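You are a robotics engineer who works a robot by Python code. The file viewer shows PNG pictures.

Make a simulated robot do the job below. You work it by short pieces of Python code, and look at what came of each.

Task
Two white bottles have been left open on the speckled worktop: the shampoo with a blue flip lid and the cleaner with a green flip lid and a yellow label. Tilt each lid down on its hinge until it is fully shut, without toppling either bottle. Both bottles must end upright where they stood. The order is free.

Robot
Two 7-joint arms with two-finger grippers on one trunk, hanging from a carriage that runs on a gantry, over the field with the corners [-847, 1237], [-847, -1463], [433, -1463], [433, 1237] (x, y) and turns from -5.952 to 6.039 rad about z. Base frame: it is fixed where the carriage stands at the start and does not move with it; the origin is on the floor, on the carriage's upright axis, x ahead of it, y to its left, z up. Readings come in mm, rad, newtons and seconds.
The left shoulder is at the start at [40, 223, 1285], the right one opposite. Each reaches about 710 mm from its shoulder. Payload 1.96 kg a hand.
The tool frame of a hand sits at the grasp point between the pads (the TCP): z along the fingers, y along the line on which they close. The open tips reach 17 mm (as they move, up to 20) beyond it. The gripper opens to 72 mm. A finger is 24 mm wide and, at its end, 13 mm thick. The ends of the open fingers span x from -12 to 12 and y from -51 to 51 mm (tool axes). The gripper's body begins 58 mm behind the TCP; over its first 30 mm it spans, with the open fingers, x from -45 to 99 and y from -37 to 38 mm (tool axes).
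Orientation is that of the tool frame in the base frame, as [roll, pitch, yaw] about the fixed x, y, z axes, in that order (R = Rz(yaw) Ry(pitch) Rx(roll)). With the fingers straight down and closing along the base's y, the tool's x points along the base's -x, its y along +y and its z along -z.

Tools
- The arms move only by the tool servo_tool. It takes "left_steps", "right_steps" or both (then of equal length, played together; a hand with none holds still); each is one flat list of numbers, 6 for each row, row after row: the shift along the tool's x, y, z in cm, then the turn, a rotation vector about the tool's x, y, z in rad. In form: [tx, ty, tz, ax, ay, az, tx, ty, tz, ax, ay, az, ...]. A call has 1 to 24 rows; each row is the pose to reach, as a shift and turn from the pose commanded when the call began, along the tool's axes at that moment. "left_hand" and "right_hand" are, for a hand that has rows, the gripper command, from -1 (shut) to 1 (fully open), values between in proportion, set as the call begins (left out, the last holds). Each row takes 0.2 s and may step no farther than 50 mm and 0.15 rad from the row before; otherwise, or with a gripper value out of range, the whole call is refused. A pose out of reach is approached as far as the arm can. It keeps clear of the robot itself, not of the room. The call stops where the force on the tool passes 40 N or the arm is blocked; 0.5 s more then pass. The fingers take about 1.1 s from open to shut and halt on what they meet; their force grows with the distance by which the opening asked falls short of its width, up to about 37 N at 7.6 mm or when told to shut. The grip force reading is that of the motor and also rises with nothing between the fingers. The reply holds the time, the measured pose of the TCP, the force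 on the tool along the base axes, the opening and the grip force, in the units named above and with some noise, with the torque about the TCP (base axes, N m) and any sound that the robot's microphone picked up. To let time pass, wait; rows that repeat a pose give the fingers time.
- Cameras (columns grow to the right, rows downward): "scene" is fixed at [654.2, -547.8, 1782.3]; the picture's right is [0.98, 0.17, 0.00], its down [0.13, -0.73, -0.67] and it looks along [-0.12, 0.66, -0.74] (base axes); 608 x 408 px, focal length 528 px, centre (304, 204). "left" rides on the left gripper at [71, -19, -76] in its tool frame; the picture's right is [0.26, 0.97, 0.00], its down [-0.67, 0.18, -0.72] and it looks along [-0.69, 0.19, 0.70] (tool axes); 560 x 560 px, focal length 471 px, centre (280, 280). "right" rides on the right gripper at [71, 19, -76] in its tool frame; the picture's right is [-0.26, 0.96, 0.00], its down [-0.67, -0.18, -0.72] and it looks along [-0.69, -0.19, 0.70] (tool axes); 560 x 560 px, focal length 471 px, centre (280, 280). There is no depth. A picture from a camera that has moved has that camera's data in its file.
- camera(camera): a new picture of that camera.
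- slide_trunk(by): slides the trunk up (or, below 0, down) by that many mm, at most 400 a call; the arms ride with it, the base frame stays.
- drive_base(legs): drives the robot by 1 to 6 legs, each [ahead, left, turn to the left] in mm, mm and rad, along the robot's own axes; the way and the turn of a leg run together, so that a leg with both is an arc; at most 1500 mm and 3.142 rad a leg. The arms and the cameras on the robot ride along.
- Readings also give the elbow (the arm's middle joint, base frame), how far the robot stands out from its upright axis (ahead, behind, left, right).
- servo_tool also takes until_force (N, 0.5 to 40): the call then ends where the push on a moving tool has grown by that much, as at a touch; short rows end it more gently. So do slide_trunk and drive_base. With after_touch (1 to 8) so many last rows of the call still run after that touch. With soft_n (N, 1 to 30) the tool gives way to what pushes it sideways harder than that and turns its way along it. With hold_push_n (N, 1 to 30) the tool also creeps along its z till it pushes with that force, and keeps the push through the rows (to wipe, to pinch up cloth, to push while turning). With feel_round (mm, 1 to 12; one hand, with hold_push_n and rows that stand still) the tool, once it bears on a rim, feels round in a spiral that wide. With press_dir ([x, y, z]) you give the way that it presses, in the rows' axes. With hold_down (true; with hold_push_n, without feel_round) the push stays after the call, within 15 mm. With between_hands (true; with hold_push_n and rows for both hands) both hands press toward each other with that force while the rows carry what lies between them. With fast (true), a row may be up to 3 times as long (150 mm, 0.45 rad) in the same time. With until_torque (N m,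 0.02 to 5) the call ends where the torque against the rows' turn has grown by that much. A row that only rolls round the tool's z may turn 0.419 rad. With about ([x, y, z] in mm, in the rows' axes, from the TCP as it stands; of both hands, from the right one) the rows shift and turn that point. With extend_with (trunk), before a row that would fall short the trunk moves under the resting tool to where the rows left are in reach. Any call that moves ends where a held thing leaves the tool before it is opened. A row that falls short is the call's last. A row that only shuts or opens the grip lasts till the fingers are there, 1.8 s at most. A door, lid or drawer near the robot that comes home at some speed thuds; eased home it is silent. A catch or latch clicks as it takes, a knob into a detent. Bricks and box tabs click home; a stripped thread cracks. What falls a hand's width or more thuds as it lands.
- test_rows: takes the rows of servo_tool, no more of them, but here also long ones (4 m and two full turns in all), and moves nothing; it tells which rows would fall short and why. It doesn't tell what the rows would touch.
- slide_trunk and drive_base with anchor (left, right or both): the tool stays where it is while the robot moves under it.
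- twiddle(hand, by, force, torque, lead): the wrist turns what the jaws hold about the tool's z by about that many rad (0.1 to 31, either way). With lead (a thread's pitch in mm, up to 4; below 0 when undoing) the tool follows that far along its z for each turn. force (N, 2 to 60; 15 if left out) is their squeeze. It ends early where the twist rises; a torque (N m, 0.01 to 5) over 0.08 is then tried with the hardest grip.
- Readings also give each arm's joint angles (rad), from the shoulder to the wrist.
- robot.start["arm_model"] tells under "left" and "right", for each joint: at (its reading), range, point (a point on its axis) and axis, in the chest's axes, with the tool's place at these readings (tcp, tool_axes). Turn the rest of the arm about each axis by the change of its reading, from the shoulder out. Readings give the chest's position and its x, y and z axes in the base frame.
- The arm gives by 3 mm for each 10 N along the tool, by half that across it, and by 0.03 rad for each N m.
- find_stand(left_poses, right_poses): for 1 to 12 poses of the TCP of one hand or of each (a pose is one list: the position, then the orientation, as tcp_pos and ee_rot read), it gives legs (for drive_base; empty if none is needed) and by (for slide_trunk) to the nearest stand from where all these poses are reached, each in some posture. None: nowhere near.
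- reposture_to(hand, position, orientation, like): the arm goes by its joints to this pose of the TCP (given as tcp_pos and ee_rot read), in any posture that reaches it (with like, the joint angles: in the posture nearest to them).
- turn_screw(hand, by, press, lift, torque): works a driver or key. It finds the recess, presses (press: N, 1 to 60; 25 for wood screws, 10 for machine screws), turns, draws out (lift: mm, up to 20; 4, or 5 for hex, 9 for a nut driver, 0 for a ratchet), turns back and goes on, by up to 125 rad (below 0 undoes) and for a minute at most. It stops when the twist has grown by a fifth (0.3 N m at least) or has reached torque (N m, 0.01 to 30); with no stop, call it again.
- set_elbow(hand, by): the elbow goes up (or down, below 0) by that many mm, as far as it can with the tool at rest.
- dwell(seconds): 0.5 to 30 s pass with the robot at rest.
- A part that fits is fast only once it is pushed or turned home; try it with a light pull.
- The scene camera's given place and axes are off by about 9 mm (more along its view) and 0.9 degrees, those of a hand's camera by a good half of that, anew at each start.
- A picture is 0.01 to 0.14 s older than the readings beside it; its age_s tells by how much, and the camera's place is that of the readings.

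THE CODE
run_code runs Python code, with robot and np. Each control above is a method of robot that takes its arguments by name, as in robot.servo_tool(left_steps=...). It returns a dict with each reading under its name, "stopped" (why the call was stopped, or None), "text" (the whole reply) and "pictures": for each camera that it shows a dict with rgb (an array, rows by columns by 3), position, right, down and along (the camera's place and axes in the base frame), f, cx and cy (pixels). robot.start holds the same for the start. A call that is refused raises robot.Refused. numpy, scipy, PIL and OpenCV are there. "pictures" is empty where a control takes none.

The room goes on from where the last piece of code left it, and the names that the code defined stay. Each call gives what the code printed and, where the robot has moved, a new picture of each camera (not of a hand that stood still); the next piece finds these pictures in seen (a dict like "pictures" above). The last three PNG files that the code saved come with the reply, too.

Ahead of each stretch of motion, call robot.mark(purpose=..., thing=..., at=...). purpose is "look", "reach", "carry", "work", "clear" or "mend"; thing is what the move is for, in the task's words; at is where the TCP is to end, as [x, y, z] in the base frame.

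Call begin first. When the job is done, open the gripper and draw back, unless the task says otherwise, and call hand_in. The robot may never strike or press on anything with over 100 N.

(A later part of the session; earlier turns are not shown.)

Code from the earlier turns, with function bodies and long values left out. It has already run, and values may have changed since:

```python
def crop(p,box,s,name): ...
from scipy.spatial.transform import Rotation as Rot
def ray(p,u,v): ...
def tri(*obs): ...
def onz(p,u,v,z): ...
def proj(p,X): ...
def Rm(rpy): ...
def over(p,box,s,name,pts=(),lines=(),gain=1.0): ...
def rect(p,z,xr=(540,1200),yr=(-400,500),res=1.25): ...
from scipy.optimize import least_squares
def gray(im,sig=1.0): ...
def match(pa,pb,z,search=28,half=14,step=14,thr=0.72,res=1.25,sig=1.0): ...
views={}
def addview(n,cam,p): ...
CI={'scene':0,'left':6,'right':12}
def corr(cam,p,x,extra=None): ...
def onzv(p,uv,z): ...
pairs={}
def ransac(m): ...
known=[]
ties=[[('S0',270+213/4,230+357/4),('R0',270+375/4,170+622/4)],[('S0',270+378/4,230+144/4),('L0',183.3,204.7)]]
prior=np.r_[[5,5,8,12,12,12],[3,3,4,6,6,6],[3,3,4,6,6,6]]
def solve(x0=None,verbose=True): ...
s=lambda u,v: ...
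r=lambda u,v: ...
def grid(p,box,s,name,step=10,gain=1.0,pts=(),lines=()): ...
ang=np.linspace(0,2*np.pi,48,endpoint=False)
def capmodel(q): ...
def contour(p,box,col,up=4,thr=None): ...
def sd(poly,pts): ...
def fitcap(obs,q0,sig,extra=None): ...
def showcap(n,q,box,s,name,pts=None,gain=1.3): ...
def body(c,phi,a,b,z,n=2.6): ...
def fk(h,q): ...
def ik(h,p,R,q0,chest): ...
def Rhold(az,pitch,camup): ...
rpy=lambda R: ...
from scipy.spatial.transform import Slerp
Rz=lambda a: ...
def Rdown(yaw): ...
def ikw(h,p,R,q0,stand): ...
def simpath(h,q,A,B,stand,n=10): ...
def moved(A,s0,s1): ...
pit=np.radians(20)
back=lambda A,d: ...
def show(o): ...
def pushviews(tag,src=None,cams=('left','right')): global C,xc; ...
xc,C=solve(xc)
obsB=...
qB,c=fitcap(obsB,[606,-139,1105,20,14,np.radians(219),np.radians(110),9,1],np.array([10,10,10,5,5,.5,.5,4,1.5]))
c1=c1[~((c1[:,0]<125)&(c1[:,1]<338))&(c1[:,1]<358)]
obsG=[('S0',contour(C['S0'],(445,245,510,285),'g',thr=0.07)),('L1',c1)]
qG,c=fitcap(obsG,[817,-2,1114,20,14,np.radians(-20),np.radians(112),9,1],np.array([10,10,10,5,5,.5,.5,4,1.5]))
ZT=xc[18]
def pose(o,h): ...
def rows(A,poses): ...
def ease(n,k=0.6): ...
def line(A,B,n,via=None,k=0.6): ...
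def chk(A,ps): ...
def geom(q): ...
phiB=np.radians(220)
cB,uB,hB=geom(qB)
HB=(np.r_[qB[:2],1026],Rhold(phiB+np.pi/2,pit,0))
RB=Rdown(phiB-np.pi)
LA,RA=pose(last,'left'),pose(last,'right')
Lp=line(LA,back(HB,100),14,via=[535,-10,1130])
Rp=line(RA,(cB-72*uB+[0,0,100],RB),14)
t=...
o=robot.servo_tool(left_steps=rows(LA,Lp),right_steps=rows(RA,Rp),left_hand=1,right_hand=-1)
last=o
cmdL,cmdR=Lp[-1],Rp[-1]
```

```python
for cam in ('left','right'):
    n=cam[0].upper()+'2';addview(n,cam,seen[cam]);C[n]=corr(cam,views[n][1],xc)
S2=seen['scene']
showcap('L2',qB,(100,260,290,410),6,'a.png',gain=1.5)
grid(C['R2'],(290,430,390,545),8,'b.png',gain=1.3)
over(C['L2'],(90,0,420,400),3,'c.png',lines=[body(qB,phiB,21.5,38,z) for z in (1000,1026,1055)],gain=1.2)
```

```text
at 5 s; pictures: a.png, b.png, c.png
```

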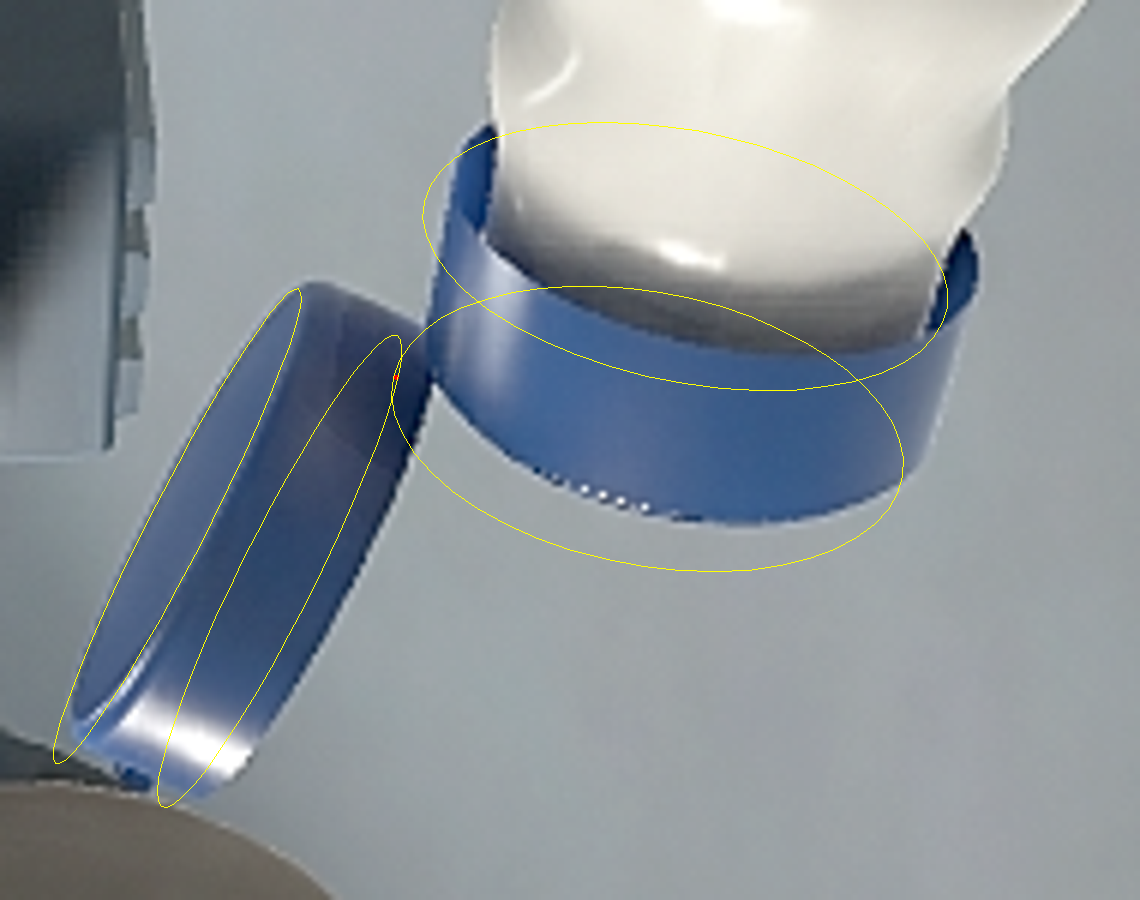

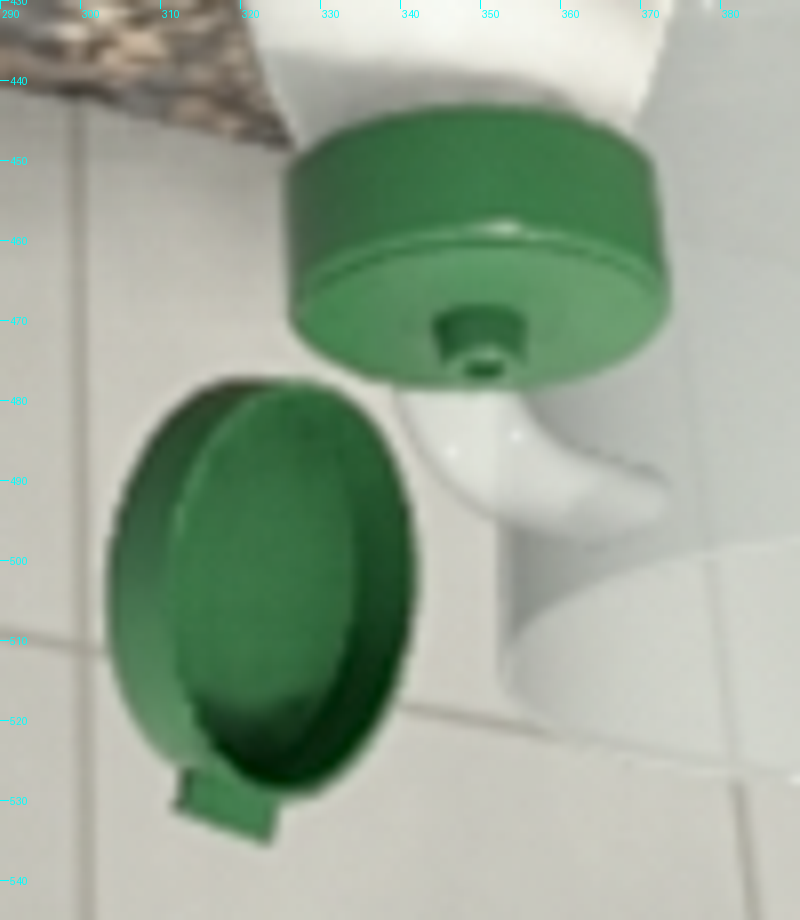

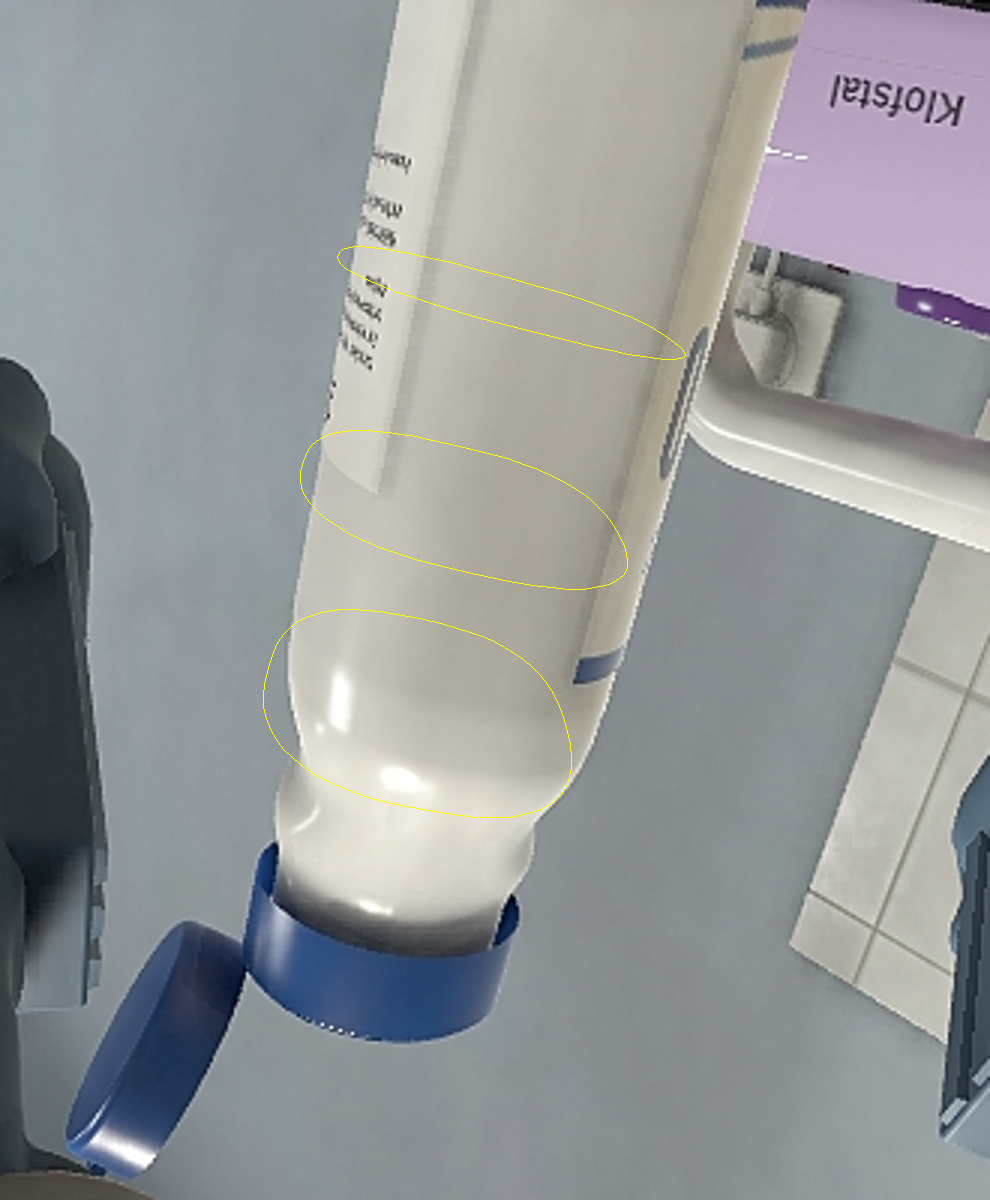

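```python
def still(cam,n=4):
    os_=[robot.camera(camera=cam) for _ in range(n)]
    p=dict(os_[-1]['pictures'][cam])
    for k in ('position','right','down','along'): p[k]=np.mean([o['pictures'][cam][k] for o in os_],0)
    p['rgb']=np.mean([o['pictures'][cam]['rgb'] for o in os_],0).round().astype(np.uint8)
    return p,os_
pl,ol=still('left');pr,orr=still('right')
for o_ in ol+orr: print(o_.get('left_tcp_pos'),o_.get('left_ee_rot'),o_.get('right_tcp_pos'),o_.get('right_ee_rot'),o_.get('time'))
print(cmdL[0],rpy(cmdL[1]).round(3).tolist(),cmdR[0],rpy(cmdR[1]).round(3).tolist())
pushviews('2',{'left':pl,'right':pr})
cL=contour(C['L2'],(100,260,290,410),'b',thr=0.2)
showcap('L2',qB,(100,260,290,410),6,'a.png',cL,gain=1.5)
```

```text
None None None None None
None None None None None
None None None None None
None None None None None
None None None None None
None None None None None
None None None None None
None None None None None
[ 543.44  -59.9  1026.  ] [-3.142, 1.222, 2.269] [ 552.56 -182.78 1204.35] [-3.142, 0.0, -2.443]
scene [ 1.77 -7.21  2.18 19.26 -6.07 -0.07] +- [1.64 0.94 2.26 0.9  1.82 1.82]
left [1.3  2.1  3.99 2.39 9.49 2.38] +- [1.2  1.31 1.2  1.15 2.08 1.93]
right [ -0.95  -0.9    7.4    0.9   -5.79 -12.63] +- [0.99 1.32 1.16 1.09 1.98 1.93]
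z 910.3236639478536 1.6279630021986873 cost 115.79818904404013
S0 L0 335 0.14; S0 R0 53 0.14; L0 R0 5 0.17; S0 L1 167 0.1; L0 L1 214 0.08; R0 R1 103 0.09; S0 R2 26 0.22; R0 R2 65 0.17; L0 R2 11 0.19; L1 R2 18 0.13; R1 R2 56 0.12;
at 5 s; pictures: a.png
```

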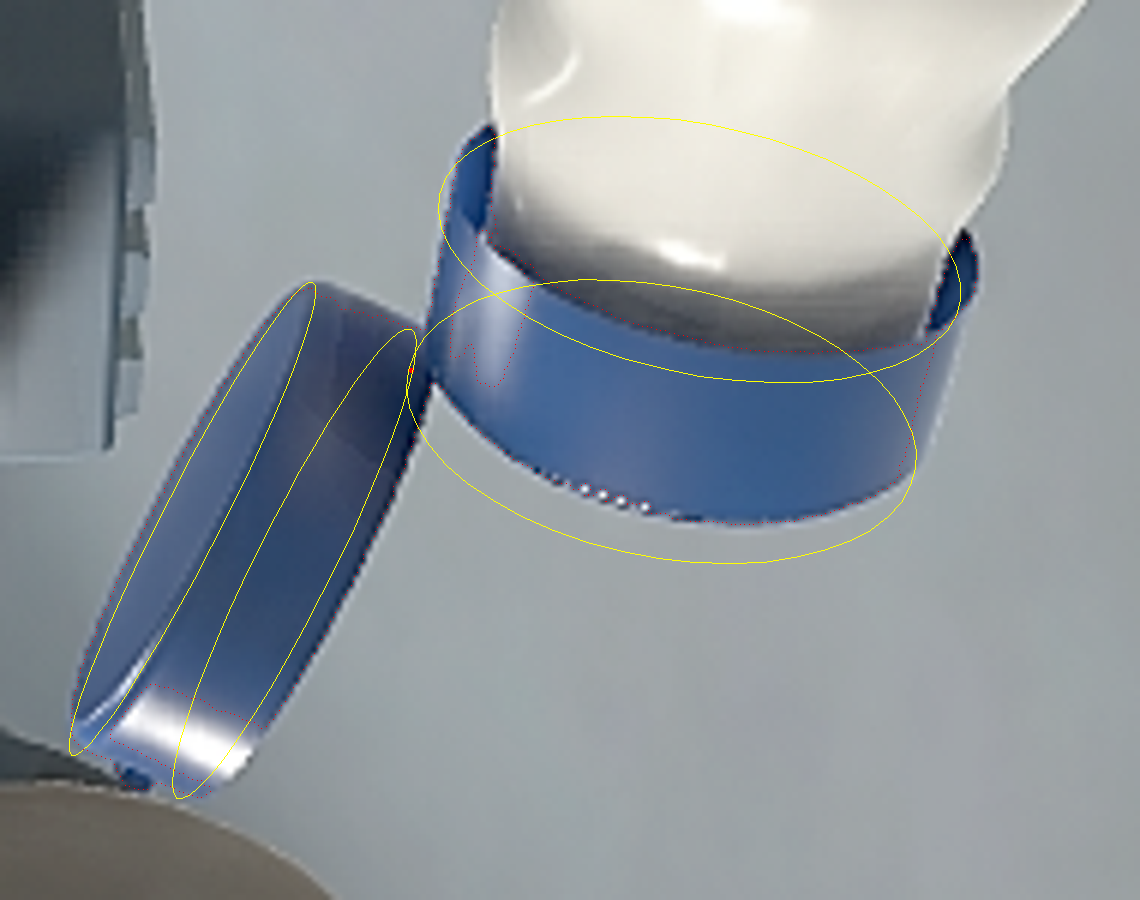

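```python
def capmodel(q):
    cx,cy,zt,R,hc,phi,th,t,g=q[:9];hz=q[9] if len(q)>9 else 0
    u=-np.array([np.cos(phi),np.sin(phi),0]);w=np.array([0,0,1.]);v=np.cross(w,u);c=np.array([cx,cy,zt])
    circ=np.outer(np.cos(ang),u)+np.outer(np.sin(ang),v)
    cap=np.vstack([c+R*circ,c+R*circ-hc*w])
    H=c-(R+g)*u+hz*w
    a=np.cos(th)*u+np.sin(th)*w;n=-np.sin(th)*u+np.cos(th)*w
    cl=np.outer(np.cos(ang),a)+np.outer(np.sin(ang),v)
    l0=H+(R+g)*a+R*cl-hz*n
    return cap,np.vstack([l0,l0+t*n]),H,u
ptsL2=np.array([(490,125),(470,140),(455,165),(445,230),(435,300),(440,392),(480,432),(540,472),(620,505),(680,518),(740,523),(800,519),(860,503),(905,482),(925,455),(950,380),(975,300),(978,265),(965,230),(315,281),(360,295),(410,320),(290,290),(240,345),(180,440),(120,565),(85,660),(72,720),(90,750),(200,797),(240,775),(290,700),(350,590),(400,480),(425,410)])/6+[100,260]
ptsR1=np.array([(530,111),(600,122),(660,160),(720,222),(765,290),(779,350),(775,400),(600,628),(520,652),(460,658),(400,650),(330,620),(290,580),(180,603),(130,555),(82,495),(130,400),(220,285),(320,190),(410,120),(480,85),(240,578)])/9+[405,85]
ptsR0=np.array([(580,165),(500,175),(420,210),(360,265),(680,180),(750,230),(785,320),(806,410),(790,480),(720,540),(640,570),(560,577),(480,568),(135,610),(150,545),(210,455),(300,350),(180,665),(380,635),(430,585)])/12+[315,285]
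c2=contour(C['R2'],(290,430,390,545),'g',thr=0.07);c2=c2[c2[:,1]<525]
sil={'B':[('S0',obsB[0][1][::3]),('R0',ptsR0),('R1',ptsR1),('L2',ptsL2)],'G':[('S0',obsG[0][1][::3]),('L1',obsG[1][1][::5]),('R2',c2[::5])]}
ties[2]=ties[2][:2]+[('R2',350.4,475.8)]
Q={'B':np.r_[qB[:9],0],'G':np.r_[qG[:9],0]}
def solve2():
    global xc,C,Q,ZT
    names=[n for n in views if views[n][0]!='scene'];nv=len(names);N=19+6*nv
    Q0={k:v.copy() for k,v in Q.items()}
    def cams(x): return {n:corr(c,p,x,None if c=='scene' else x[19+6*names.index(n):25+6*names.index(n)]) for n,(c,p) in views.items()}
    def res(x):
        C=cams(x);out=[x[:18]/prior,x[19:N]/np.tile([.6,.6,.6,1.2,1.2,1.2],nv)]
        for (a,b),m in pairs.items():
            if len(m)==0: continue
            m=m[::max(1,len(m)//50)];w=min(1,(40/len(m))**.5)/0.4
            out.append(((proj(C[b],onzv(C[a],m[:,:2],x[18]))-m[:,2:4])*w).ravel())
        for n,X,uv,sg in known: out.append((proj(C[n],X)[0]-uv)/sg/1.5)
        for t in ties:
            X,_=tri(*[(C[n],u,v) for n,u,v in t])
            for n,u,v in t: out.append((proj(C[n],X)[0]-[u,v])/0.5)
        for i,k in enumerate('BG'):
            q=x[N+10*i:N+10*i+10];cap,lid,H,u=capmodel(q);out.append((q-Q0[k])/[10,10,10,5,5,.5,.5,4,2,2])
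            for n,pts in sil[k]:
                out.append(np.minimum(sd(proj(C[n],cap),pts),sd(proj(C[n],lid),pts))/0.6*min(1,(25/len(pts))**.5))
        return np.concatenate(out)
    x=np.zeros(N+20);x[:len(xc)]=xc;x[N:]=np.r_[Q['B'],Q['G']]
    xs=np.ones(N+20);xs[[N+5,N+6,N+15,N+16]]=.03
    o=least_squares(res,x,loss='soft_l1',f_scale=1.5,x_scale=xs,max_nfev=25)
    xc=o.x[:N];C=cams(o.x);Q={'B':o.x[N:N+10],'G':o.x[N+10:]};ZT=xc[18]
    sdv=np.sqrt(np.diag(np.linalg.inv(o.jac.T@o.jac)))
    for c,i in CI.items(): print(c,o.x[i:i+6],'+-',sdv[i:i+6])
    print('z',ZT,'cost',o.cost)
    for i,k in enumerate('BG'): print(k,Q[k],np.degrees(Q[k][5:7]),sdv[N+10*i:N+10*i+3])
    for i,n in enumerate(names): print(n,xc[19+6*i:25+6*i],end=' ')
solve2()
showcap('L2',Q['B'],(100,260,290,410),5,'a.png',ptsL2,gain=1.5)
showcap('R2',Q['G'],(290,430,390,545),7,'b.png',c2,gain=1.3)
over(C['R2'],(230,10,420,220),4,'c.png',lines=[body(Q['B'],Q['B'][5],21.5,38,z) for z in (ZT+3,1000,1050)],gain=1.2)
```

```text
scene [ 2.51 -6.22 -0.02 19.69 -5.36  1.23] +- [1.67 1.1  1.96 0.83 1.87 1.81]
left [0.92 3.44 4.35 2.79 7.94 3.36] +- [0.91 1.03 0.93 1.13 2.07 1.92]
right [ -1.82  -1.05   8.     0.16  -6.31 -10.71] +- [0.94 1.05 1.04 1.1  1.94 1.9 ]
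z 909.5736580132051 cost 132.07243007326335
B [ 609.03 -137.78 1103.48   20.07   14.64    3.81    1.92   10.32    0.54    1.78] [218.22 110.13] [0.75 0.9  1.04]
G [ 820.08   -0.48 1114.24   19.31   13.74   -0.37    1.94    7.33    1.09    1.11] [-20.95 111.33] [1.03 1.21 1.05]
R0 [ 0.56  0.67  0.32 -0.85 -0.32  0.23] L0 [-0.35 -0.93  0.08 -0.17 -0.1  -0.28] L1 [ 1.11  0.98 -0.02  0.5   0.65  0.47] R1 [-0.31 -0.28 -0.76 -0.57 -0.51 -0.3 ] L2 [-0.37  0.09  0.02 -0.21 -0.27 -0.05] R2 [-0.26 -0.33  0.43  1.94  0.64 -0.21]
at 5 s; pictures: a.png, b.png, c.png
```

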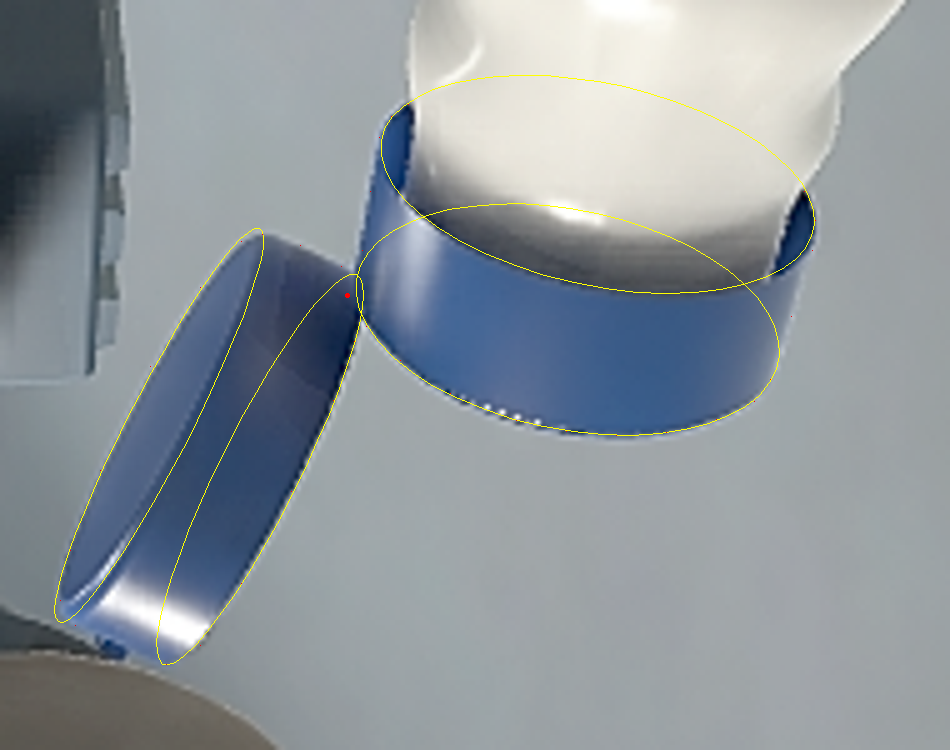

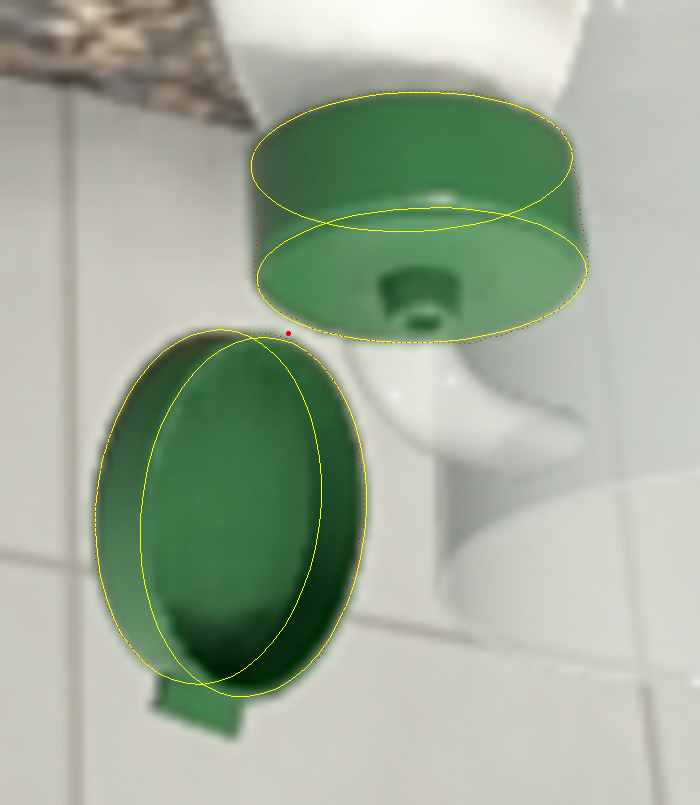

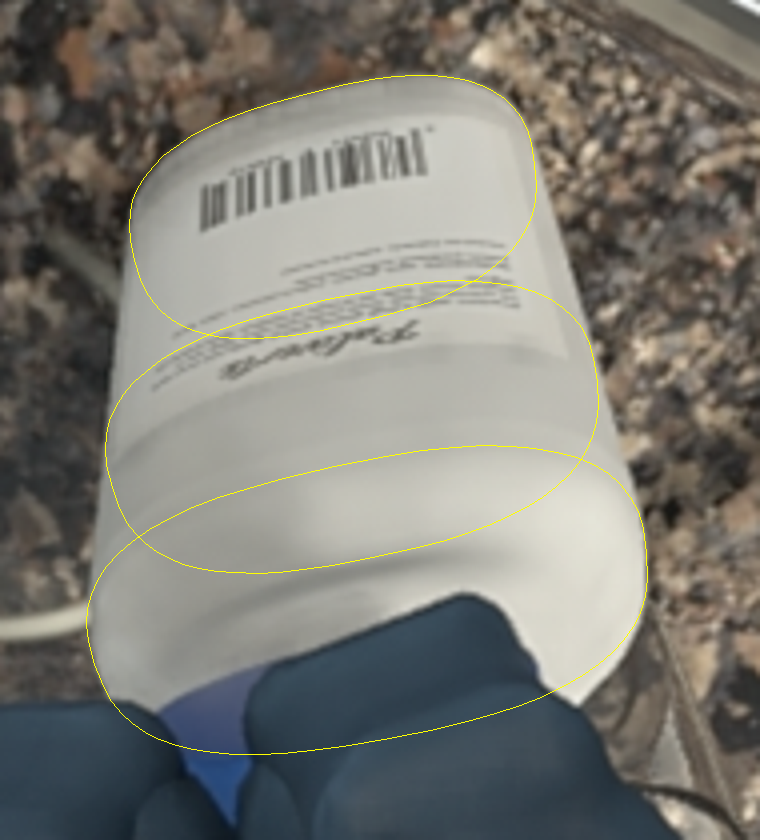

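```python
# tip length of the shut fingers from the hand picture
Pt,Rt=cmdR
for uv in ((347,158),(298,176),(258,185),(212,187)):
    o_,d_=ray(C['R2'],*uv);ot,dt=Rt.T@(o_-Pt),Rt.T@d_;print(uv,ot+dt*(11-ot[0])/dt[0])
qB=Q['B'].copy();qB[5]=phiB=np.radians(219)
cB,uB,hB=geom(qB);hB=hB+[0,0,1.5]
RB=Rdown(phiB-np.pi);TIP=19
def tcp_at(h,u,cu,cw): return h+(cu-12)*u+np.array([0,0,cw+TIP])
HB=back((np.r_[qB[:2],1024],Rhold(phiB+np.pi/2,pit,0)),4)
Lp=line(cmdL,HB,6);Rs=(tcp_at(hB,uB,-32,27),RB);Rp=line(cmdR,Rs,6)
print(chk(cmdL,Lp),chk(cmdR,Rp),HB[0],Rs[0])
robot.mark(purpose='reach',thing='shampoo bottle',at=[float(v) for v in HB[0]])
o=robot.servo_tool(left_steps=rows(cmdL,Lp),right_steps=rows(cmdR,Rp));show(o);last=o
cmdL,cmdR=Lp[-1],Rp[-1]
if not o['stopped'] and np.linalg.norm(o['left_force'])<2.5:
    robot.mark(purpose='work',thing='shampoo bottle (hold it steady)',at=[float(v) for v in HB[0]])
    o=robot.servo_tool(left_steps=[0]*6,left_hand=39.5/36-1);show(o);last=o
```

```text
(347, 158) [11.   15.14 18.52]
(298, 176) [11.    4.34 15.86]
(258, 185) [11.   -4.64 15.85]
(212, 187) [ 11.   -15.8   19.23]
(np.float64(20.7), 0.004) (np.float64(11.4), 0.004) [ 606.51 -134.67 1024.  ] [ 558.84 -178.41 1150.98]
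stopped: None
time: 7.1
left_tcp_pos: [607.2, -135.5, 1022.8]
left_ee_rot: [3.135, 1.22, 2.244]
left_force: [0.2, 0.9, 0.2]
left_wrist_torque: [0.02, -0.03, 0.01]
left_grip_width: 72.0
left_grasp_force: 0.1
left_joint angles: [1.529, 0.347, 0.716, 1.859, -0.588, 0.572, -1.662]
left_elbow: [490.9, 193.3, 1253.1]
right_tcp_pos: [559.4, -178.7, 1152.5]
right_ee_rot: [-3.137, -0.004, -2.46]
right_force: [0.2, -0.6, -0.4]
right_wrist_torque: [-0.02, -0.01, 0.03]
right_grip_width: 0.0
right_grasp_force: 35.2
right_joint angles: [2.4, 0.169, 0.916, 1.854, 0.888, -0.656, -0.614]
right_elbow: [427.8, -343.5, 1467.2]
left joints allow a turn about the tool's z of: [1.92, -5.585]
right joints allow a turn about the tool's z of: [3.665, -2.618]
robot x, y, heading: [197.3, -100.4, 0.005]
stands out: [460.0, 94.0, 361.0, 308.0]
stopped: None
time: 7.8
left_tcp_pos: [607.3, -135.7, 1023.0]
left_ee_rot: [3.133, 1.223, 2.243]
left_force: [-0.5, -0.2, 1.2]
left_mean force: [-0.17, -0.16, 0.09]
left_wrist_torque: [-0.01, -0.01, -0.03]
left_grip_width: 42.8
left_grasp_force: 9.7
left_joint angles: [1.529, 0.346, 0.716, 1.859, -0.588, 0.572, -1.662]
left_elbow: [490.9, 193.3, 1253.1]
right_tcp_pos: [559.4, -178.8, 1152.6]
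right_ee_rot: [-3.137, -0.004, -2.46]
right_force: [0.1, 0.7, 0.6]
right_mean force: [0.08, 0.12, 0.25]
right_wrist_torque: [0.0, 0.02, -0.02]
right_grip_width: 0.0
right_grasp_force: 35.4
right_joint angles: [2.4, 0.169, 0.916, 1.854, 0.888, -0.656, -0.614]
right_elbow: [427.8, -343.5, 1467.2]
left joints allow a turn about the tool's z of: [1.92, -5.585]
robot x, y, heading: [197.3, -100.4, 0.005]
stands out: [450.0, 94.0, 361.0, 308.0]
at 8 s; pictures: scene, right, left
```

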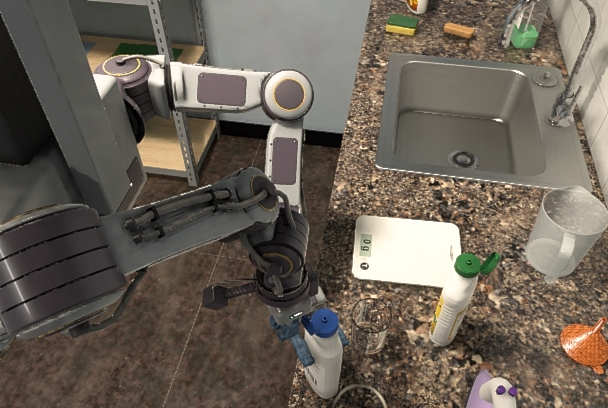

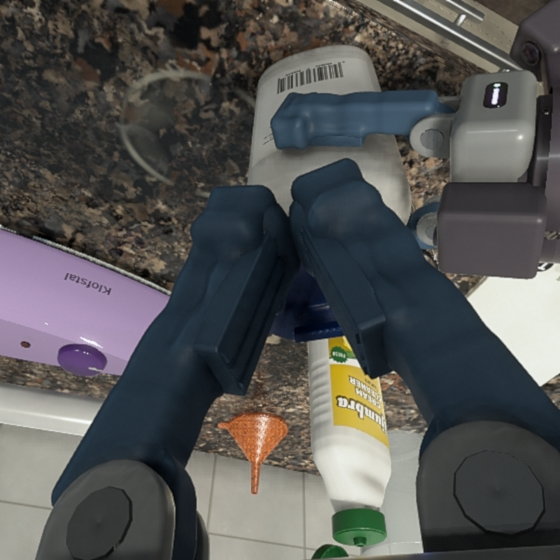

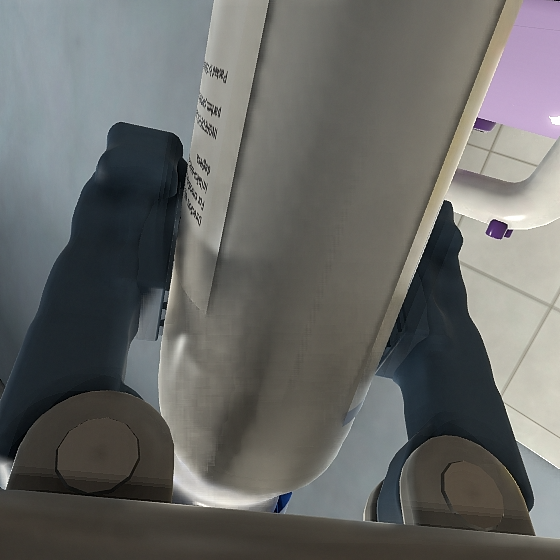

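```python
def Cpt(th,s,t=9):
    th=np.radians(th);return s*np.cos(th)-t*np.sin(th),s*np.sin(th)+t*np.cos(th)
arc=[(-23,27.5),(-16,29.5),(-9,31.5)]+[Cpt(a,s_) for a,s_ in ((78,32),(66,32),(54,32),(43,32.5),(33,33),(24,33.5),(16,34))]
Rp=[(tcp_at(hB,uB,a,b),RB) for a,b in arc]
print(np.array(arc),chk(cmdR,Rp))
robot.mark(purpose='work',thing='blue flip lid of the shampoo',at=[float(v) for v in Rp[-1][0]])
o=robot.servo_tool(right_steps=rows(cmdR,Rp),until_force=6);show(o);last=o
cmdR=Rp[-1];print(cmdR[0])
over(corr('scene',o['pictures']['scene'],xc) if 'scene' in o['pictures'] else C['S0'],(270,270,370,400),7,'a.png',gain=1.3)
```

```text
[[-23.    27.5 ]
 [-16.    29.5 ]
 [ -9.    31.5 ]
 [ -2.15  33.17]
 [  4.79  32.89]
 [ 11.53  31.18]
 [ 17.63  28.75]
 [ 22.77  25.52]
 [ 26.94  21.85]
 [ 30.2   18.02]] (np.float64(9.0), 0.0)
stopped: None
time: 11.0
left_tcp_pos: [607.6, -135.8, 1023.0]
left_ee_rot: [3.14, 1.222, 2.251]
left_force: [-0.5, 0.0, 0.6]
left_wrist_torque: [-0.02, -0.02, -0.03]
left_grip_width: 42.8
left_grasp_force: 14.0
left_joint angles: [1.506, 0.358, 0.738, 1.848, -0.576, 0.56, -1.677]
left_elbow: [487.6, 197.9, 1252.6]
right_tcp_pos: [607.2, -138.3, 1142.1]
right_ee_rot: [-3.137, -0.004, -2.46]
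right_force: [-0.3, 0.6, 0.1]
right_wrist_torque: [0.04, 0.01, 0.02]
right_grip_width: 0.0
right_grasp_force: 35.0
right_joint angles: [2.288, -0.042, 0.848, 1.511, 0.859, -0.757, -0.691]
right_elbow: [448.6, -292.5, 1444.8]
right joints allow a turn about the tool's z of: [4.014, -2.793]
robot x, y, heading: [197.3, -100.4, 0.005]
stands out: [453.0, 94.0, 364.0, 284.0]
[ 607.18 -139.27 1142.  ]
at 11 s; pictures: scene, right, a.png
```

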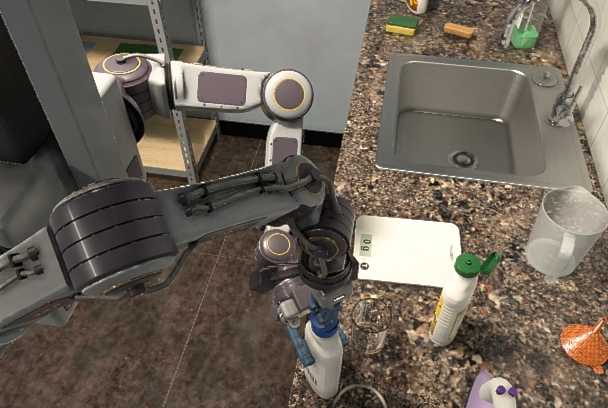

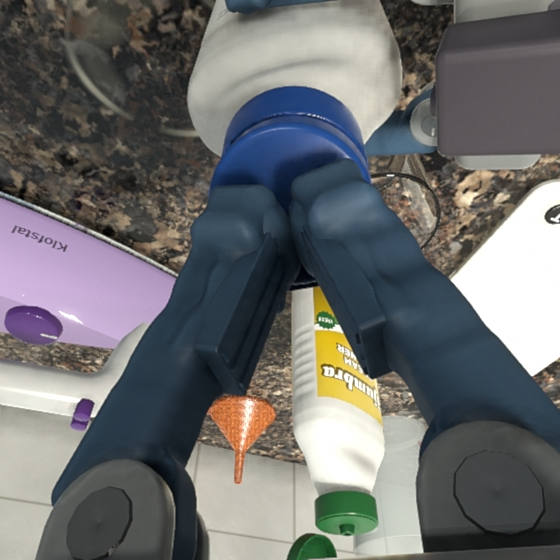

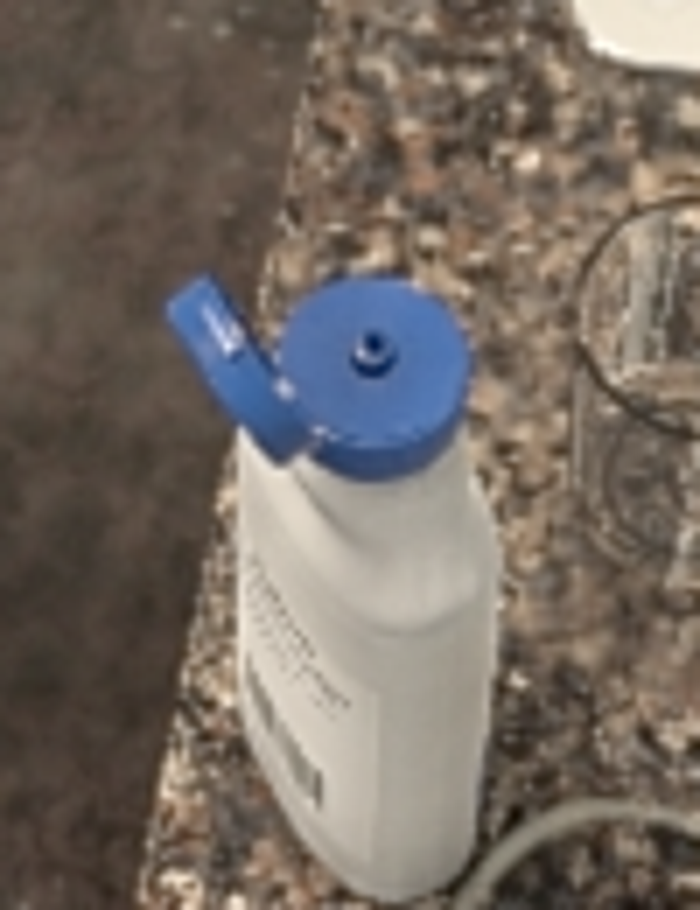

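```python
prs=[(33.5,14.5),(35.5,11.5),(36.5,9.5)]+[(36.5,w) for w in (8,6.5,5,3.5,2,0.5,-1)]
Rp=[(tcp_at(hB,uB,a,b),RB) for a,b in prs]
robot.mark(purpose='work',thing='blue flip lid of the shampoo',at=[float(v) for v in tcp_at(hB,uB,36.5,7)])
o=robot.servo_tool(right_steps=rows(cmdR,Rp),until_force=15);show(o);last=o
print(o.keys())
ps,_=still('scene',2);over(corr('scene',ps,xc),(270,280,370,400),7,'a.png',gain=1.3)
```

```text
stopped: stopped in row 10 (right hand): the force on the tool changed by as much as was asked; the commanded pose now lies on the row's line, as far along as the tool got
time: 13.6
left_tcp_pos: [607.7, -135.5, 1023.0]
left_ee_rot: [-3.136, 1.223, 2.256]
left_force: [0.5, 0.9, 0.3]
left_wrist_torque: [-0.02, -0.12, 0.03]
left_grip_width: 42.8
left_grasp_force: 14.0
left_joint angles: [1.506, 0.36, 0.738, 1.85, -0.576, 0.56, -1.676]
left_elbow: [487.5, 198.2, 1249.0]
right_tcp_pos: [612.3, -135.9, 1132.9]
right_ee_rot: [-3.137, -0.004, -2.46]
right_force: [-0.4, -0.6, 1.4]
right_wrist_torque: [0.0, -0.03, 0.03]
right_grip_width: 0.0
right_grasp_force: 32.5
right_joint angles: [2.257, -0.065, 0.831, 1.48, 0.843, -0.749, -0.691]
right_elbow: [452.2, -287.5, 1435.1]
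right joints allow a turn about the tool's z of: [4.014, -2.793]
robot x, y, heading: [197.4, -100.4, 0.005]
stands out: [458.0, 94.0, 364.0, 283.0]
heard: click
stopped in row 10 (right hand): the force on the tool changed by as much as was asked; the commanded pose now lies on the row's line, as far along as the tool got
dict_keys(['stopped', 'text', 'time', 'left_tcp_pos', 'left_ee_rot', 'left_force', 'left_wrist_torque', 'left_grip_width', 'left_grasp_force', 'left_joint angles', 'left_elbow', 'right_tcp_pos', 'right_ee_rot', 'right_force', 'right_wrist_torque', 'right_grip_width', 'right_grasp_force', 'right_joint angles', 'right_elbow', "right joints allow a turn about the tool's z of", 'trunk travel left (down, up)', 'robot x, y, heading', 'stands out', 'chest position', 'chest axes', 'heard', 'stopped in row 10 (right hand)', 'pictures'])
at 14 s; pictures: scene, right, a.png
```

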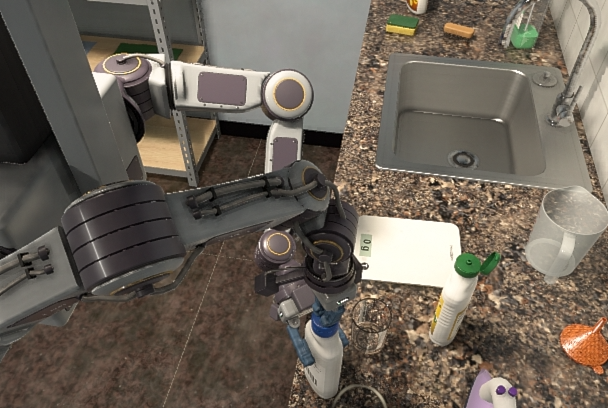

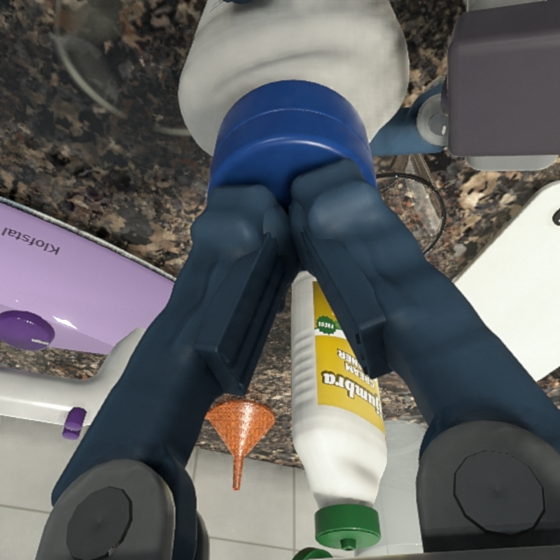

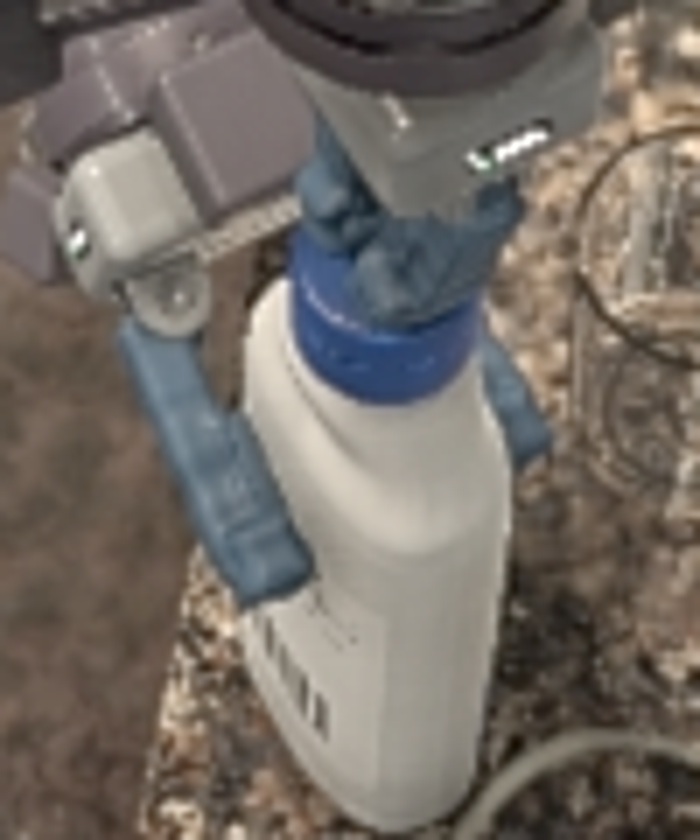

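```python
print('jug base',tri((C['S0'],545.5,254),(C['L1'],303,316),(C['L0'],213,376)))
print('jug rim',tri((C['S0'],574,212),(C['L1'],308,401),(C['L0'],210,455)))
print('handle low',tri((C['L1'],248,313),(C['L0'],164,377)),'handle top',tri((C['L1'],246,372),(C['S0'],567,243)))
print('trunk corners on x=292 plane')
Sx=corr('scene',ps,xc)
for uv in ((137,165),(100,222),(62,327)):
    o_,d_=ray(Sx,*uv);print(uv,o_+d_*(292-o_[0])/d_[0])
qG=Q['G'].copy();phiG=qG[5]=np.radians(-21)
cG,uG,hG=geom(qG);hG=hG+[0,0,1.5];RG=Rdown(phiG)
HG=back((np.r_[qG[:2],1035],Rhold(phiG-np.pi/2,pit,0)),4)
D=np.array([228,120,0.])
cmdR=(np.array(last['right_tcp_pos']),RB)
Lend=(np.array([528,-8,1042.]),Rhold(np.radians(-78),pit,0))
Lp=[HB]*3+[back(HB,d) for d in (12,35,62)]+line(back(HB,62),Lend,5,via=back(HB,100)[0],k=0.15)
Rend=(cG-70*uG+[0,0,100]-D,RG)
up=[(cmdR[0]+[0,0,z],RB) for z in (8,22)]
Rp=up+line(up[-1],Rend,9,via=cmdR[0]+[5,0,70],k=0.3)
print(chk(cmdL,Lp),chk(cmdR,Rp),Rend[0])
print(robot.test_rows(left_steps=rows(cmdL,Lp),right_steps=rows(cmdR,Rp))['text'])
```

```text
jug base (array([1021.81,  201.76,  920.66]), [3.7, 1.3, 3.3])
jug rim (array([1036.26,  208.29, 1051.64]), [2.2, 1.0, 1.4])
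handle low (array([1013.24,  117.28,  939.12]), [0.0, 0.0]) handle top (array([1007.25,  120.81, 1047.55]), [6.3, 6.3])
trunk corners on x=292 plane
(137, 165) [ 292.      7.08 1234.02]
(100, 222) [ 292.   -119.27 1241.72]
(62, 327) [ 292.   -258.42 1196.99]
(np.float64(27.0), 0.101) (np.float64(14.0), 0.134) [ 657.43 -145.57 1214.24]
every row is in reach
at 14 s; pictures: scene
```

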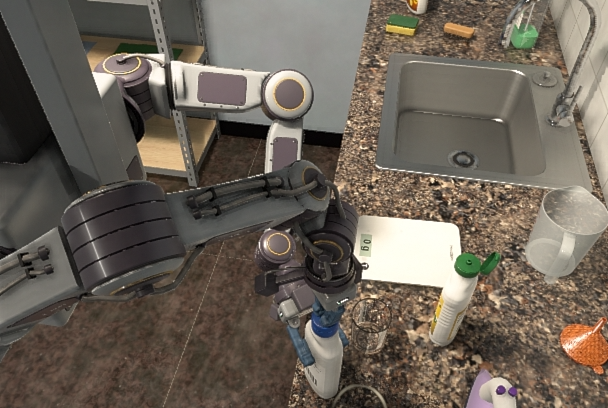

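```python
robot.mark(purpose='clear',thing='shampoo bottle',at=[float(v) for v in Lend[0]])
o=robot.servo_tool(left_steps=rows(cmdL,Lp),right_steps=rows(cmdR,Rp),left_hand=1);show(o);last=o
cmdL,cmdR=Lp[-1],Rp[-1]
pl,_=still('left',3);ps,_=still('scene',3)
qc=Q['B'].copy();qc[6]=0
C['tmpL']=corr('left',pl,xc);C['tmpS']=corr('scene',ps,xc)
u0,v0=proj(C['tmpL'],cB)[0].astype(int)
over(C['tmpL'],(u0-70,v0-60,u0+70,v0+60),7,'a.png',gain=1.5)
showcap('tmpL',qc,(u0-70,v0-60,u0+70,v0+60),7,'b.png',gain=1.5)
over(C['tmpS'],(280,290,370,408),7,'c.png',lines=[body(Q['B'],Q['B'][5],21.5,38,z) for z in (ZT+3,1050)],gain=1.3)
```

```text
stopped: None
time: 16.4
left_tcp_pos: [527.1, -8.1, 1041.9]
left_ee_rot: [-3.133, 1.223, 1.792]
left_force: [-0.6, 0.3, -1.2]
left_wrist_torque: [-0.01, 0.02, 0.0]
left_grip_width: 72.2
left_grasp_force: 0.1
left_joint angles: [1.831, 0.77, 0.291, 2.063, -0.653, -0.229, -1.936]
left_elbow: [430.5, 299.9, 1310.4]
right_tcp_pos: [654.6, -144.5, 1213.4]
right_ee_rot: [3.14, -0.003, 2.776]
right_force: [1.7, 0.5, 0.8]
right_wrist_torque: [-0.01, 0.03, -0.01]
right_grip_width: 0.0
right_grasp_force: 35.7
right_joint angles: [2.271, -0.201, 0.759, 0.993, 1.147, -1.079, -0.068]
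right_elbow: [445.7, -249.9, 1435.8]
left joints allow a turn about the tool's z of: [1.222, -5.061]
right joints allow a turn about the tool's z of: [3.316, -4.189]
robot x, y, heading: [197.3, -100.4, 0.005]
stands out: [506.0, 94.0, 472.0, 283.0]
at 16 s; pictures: scene, right, left, a.png, b.png, c.png
```

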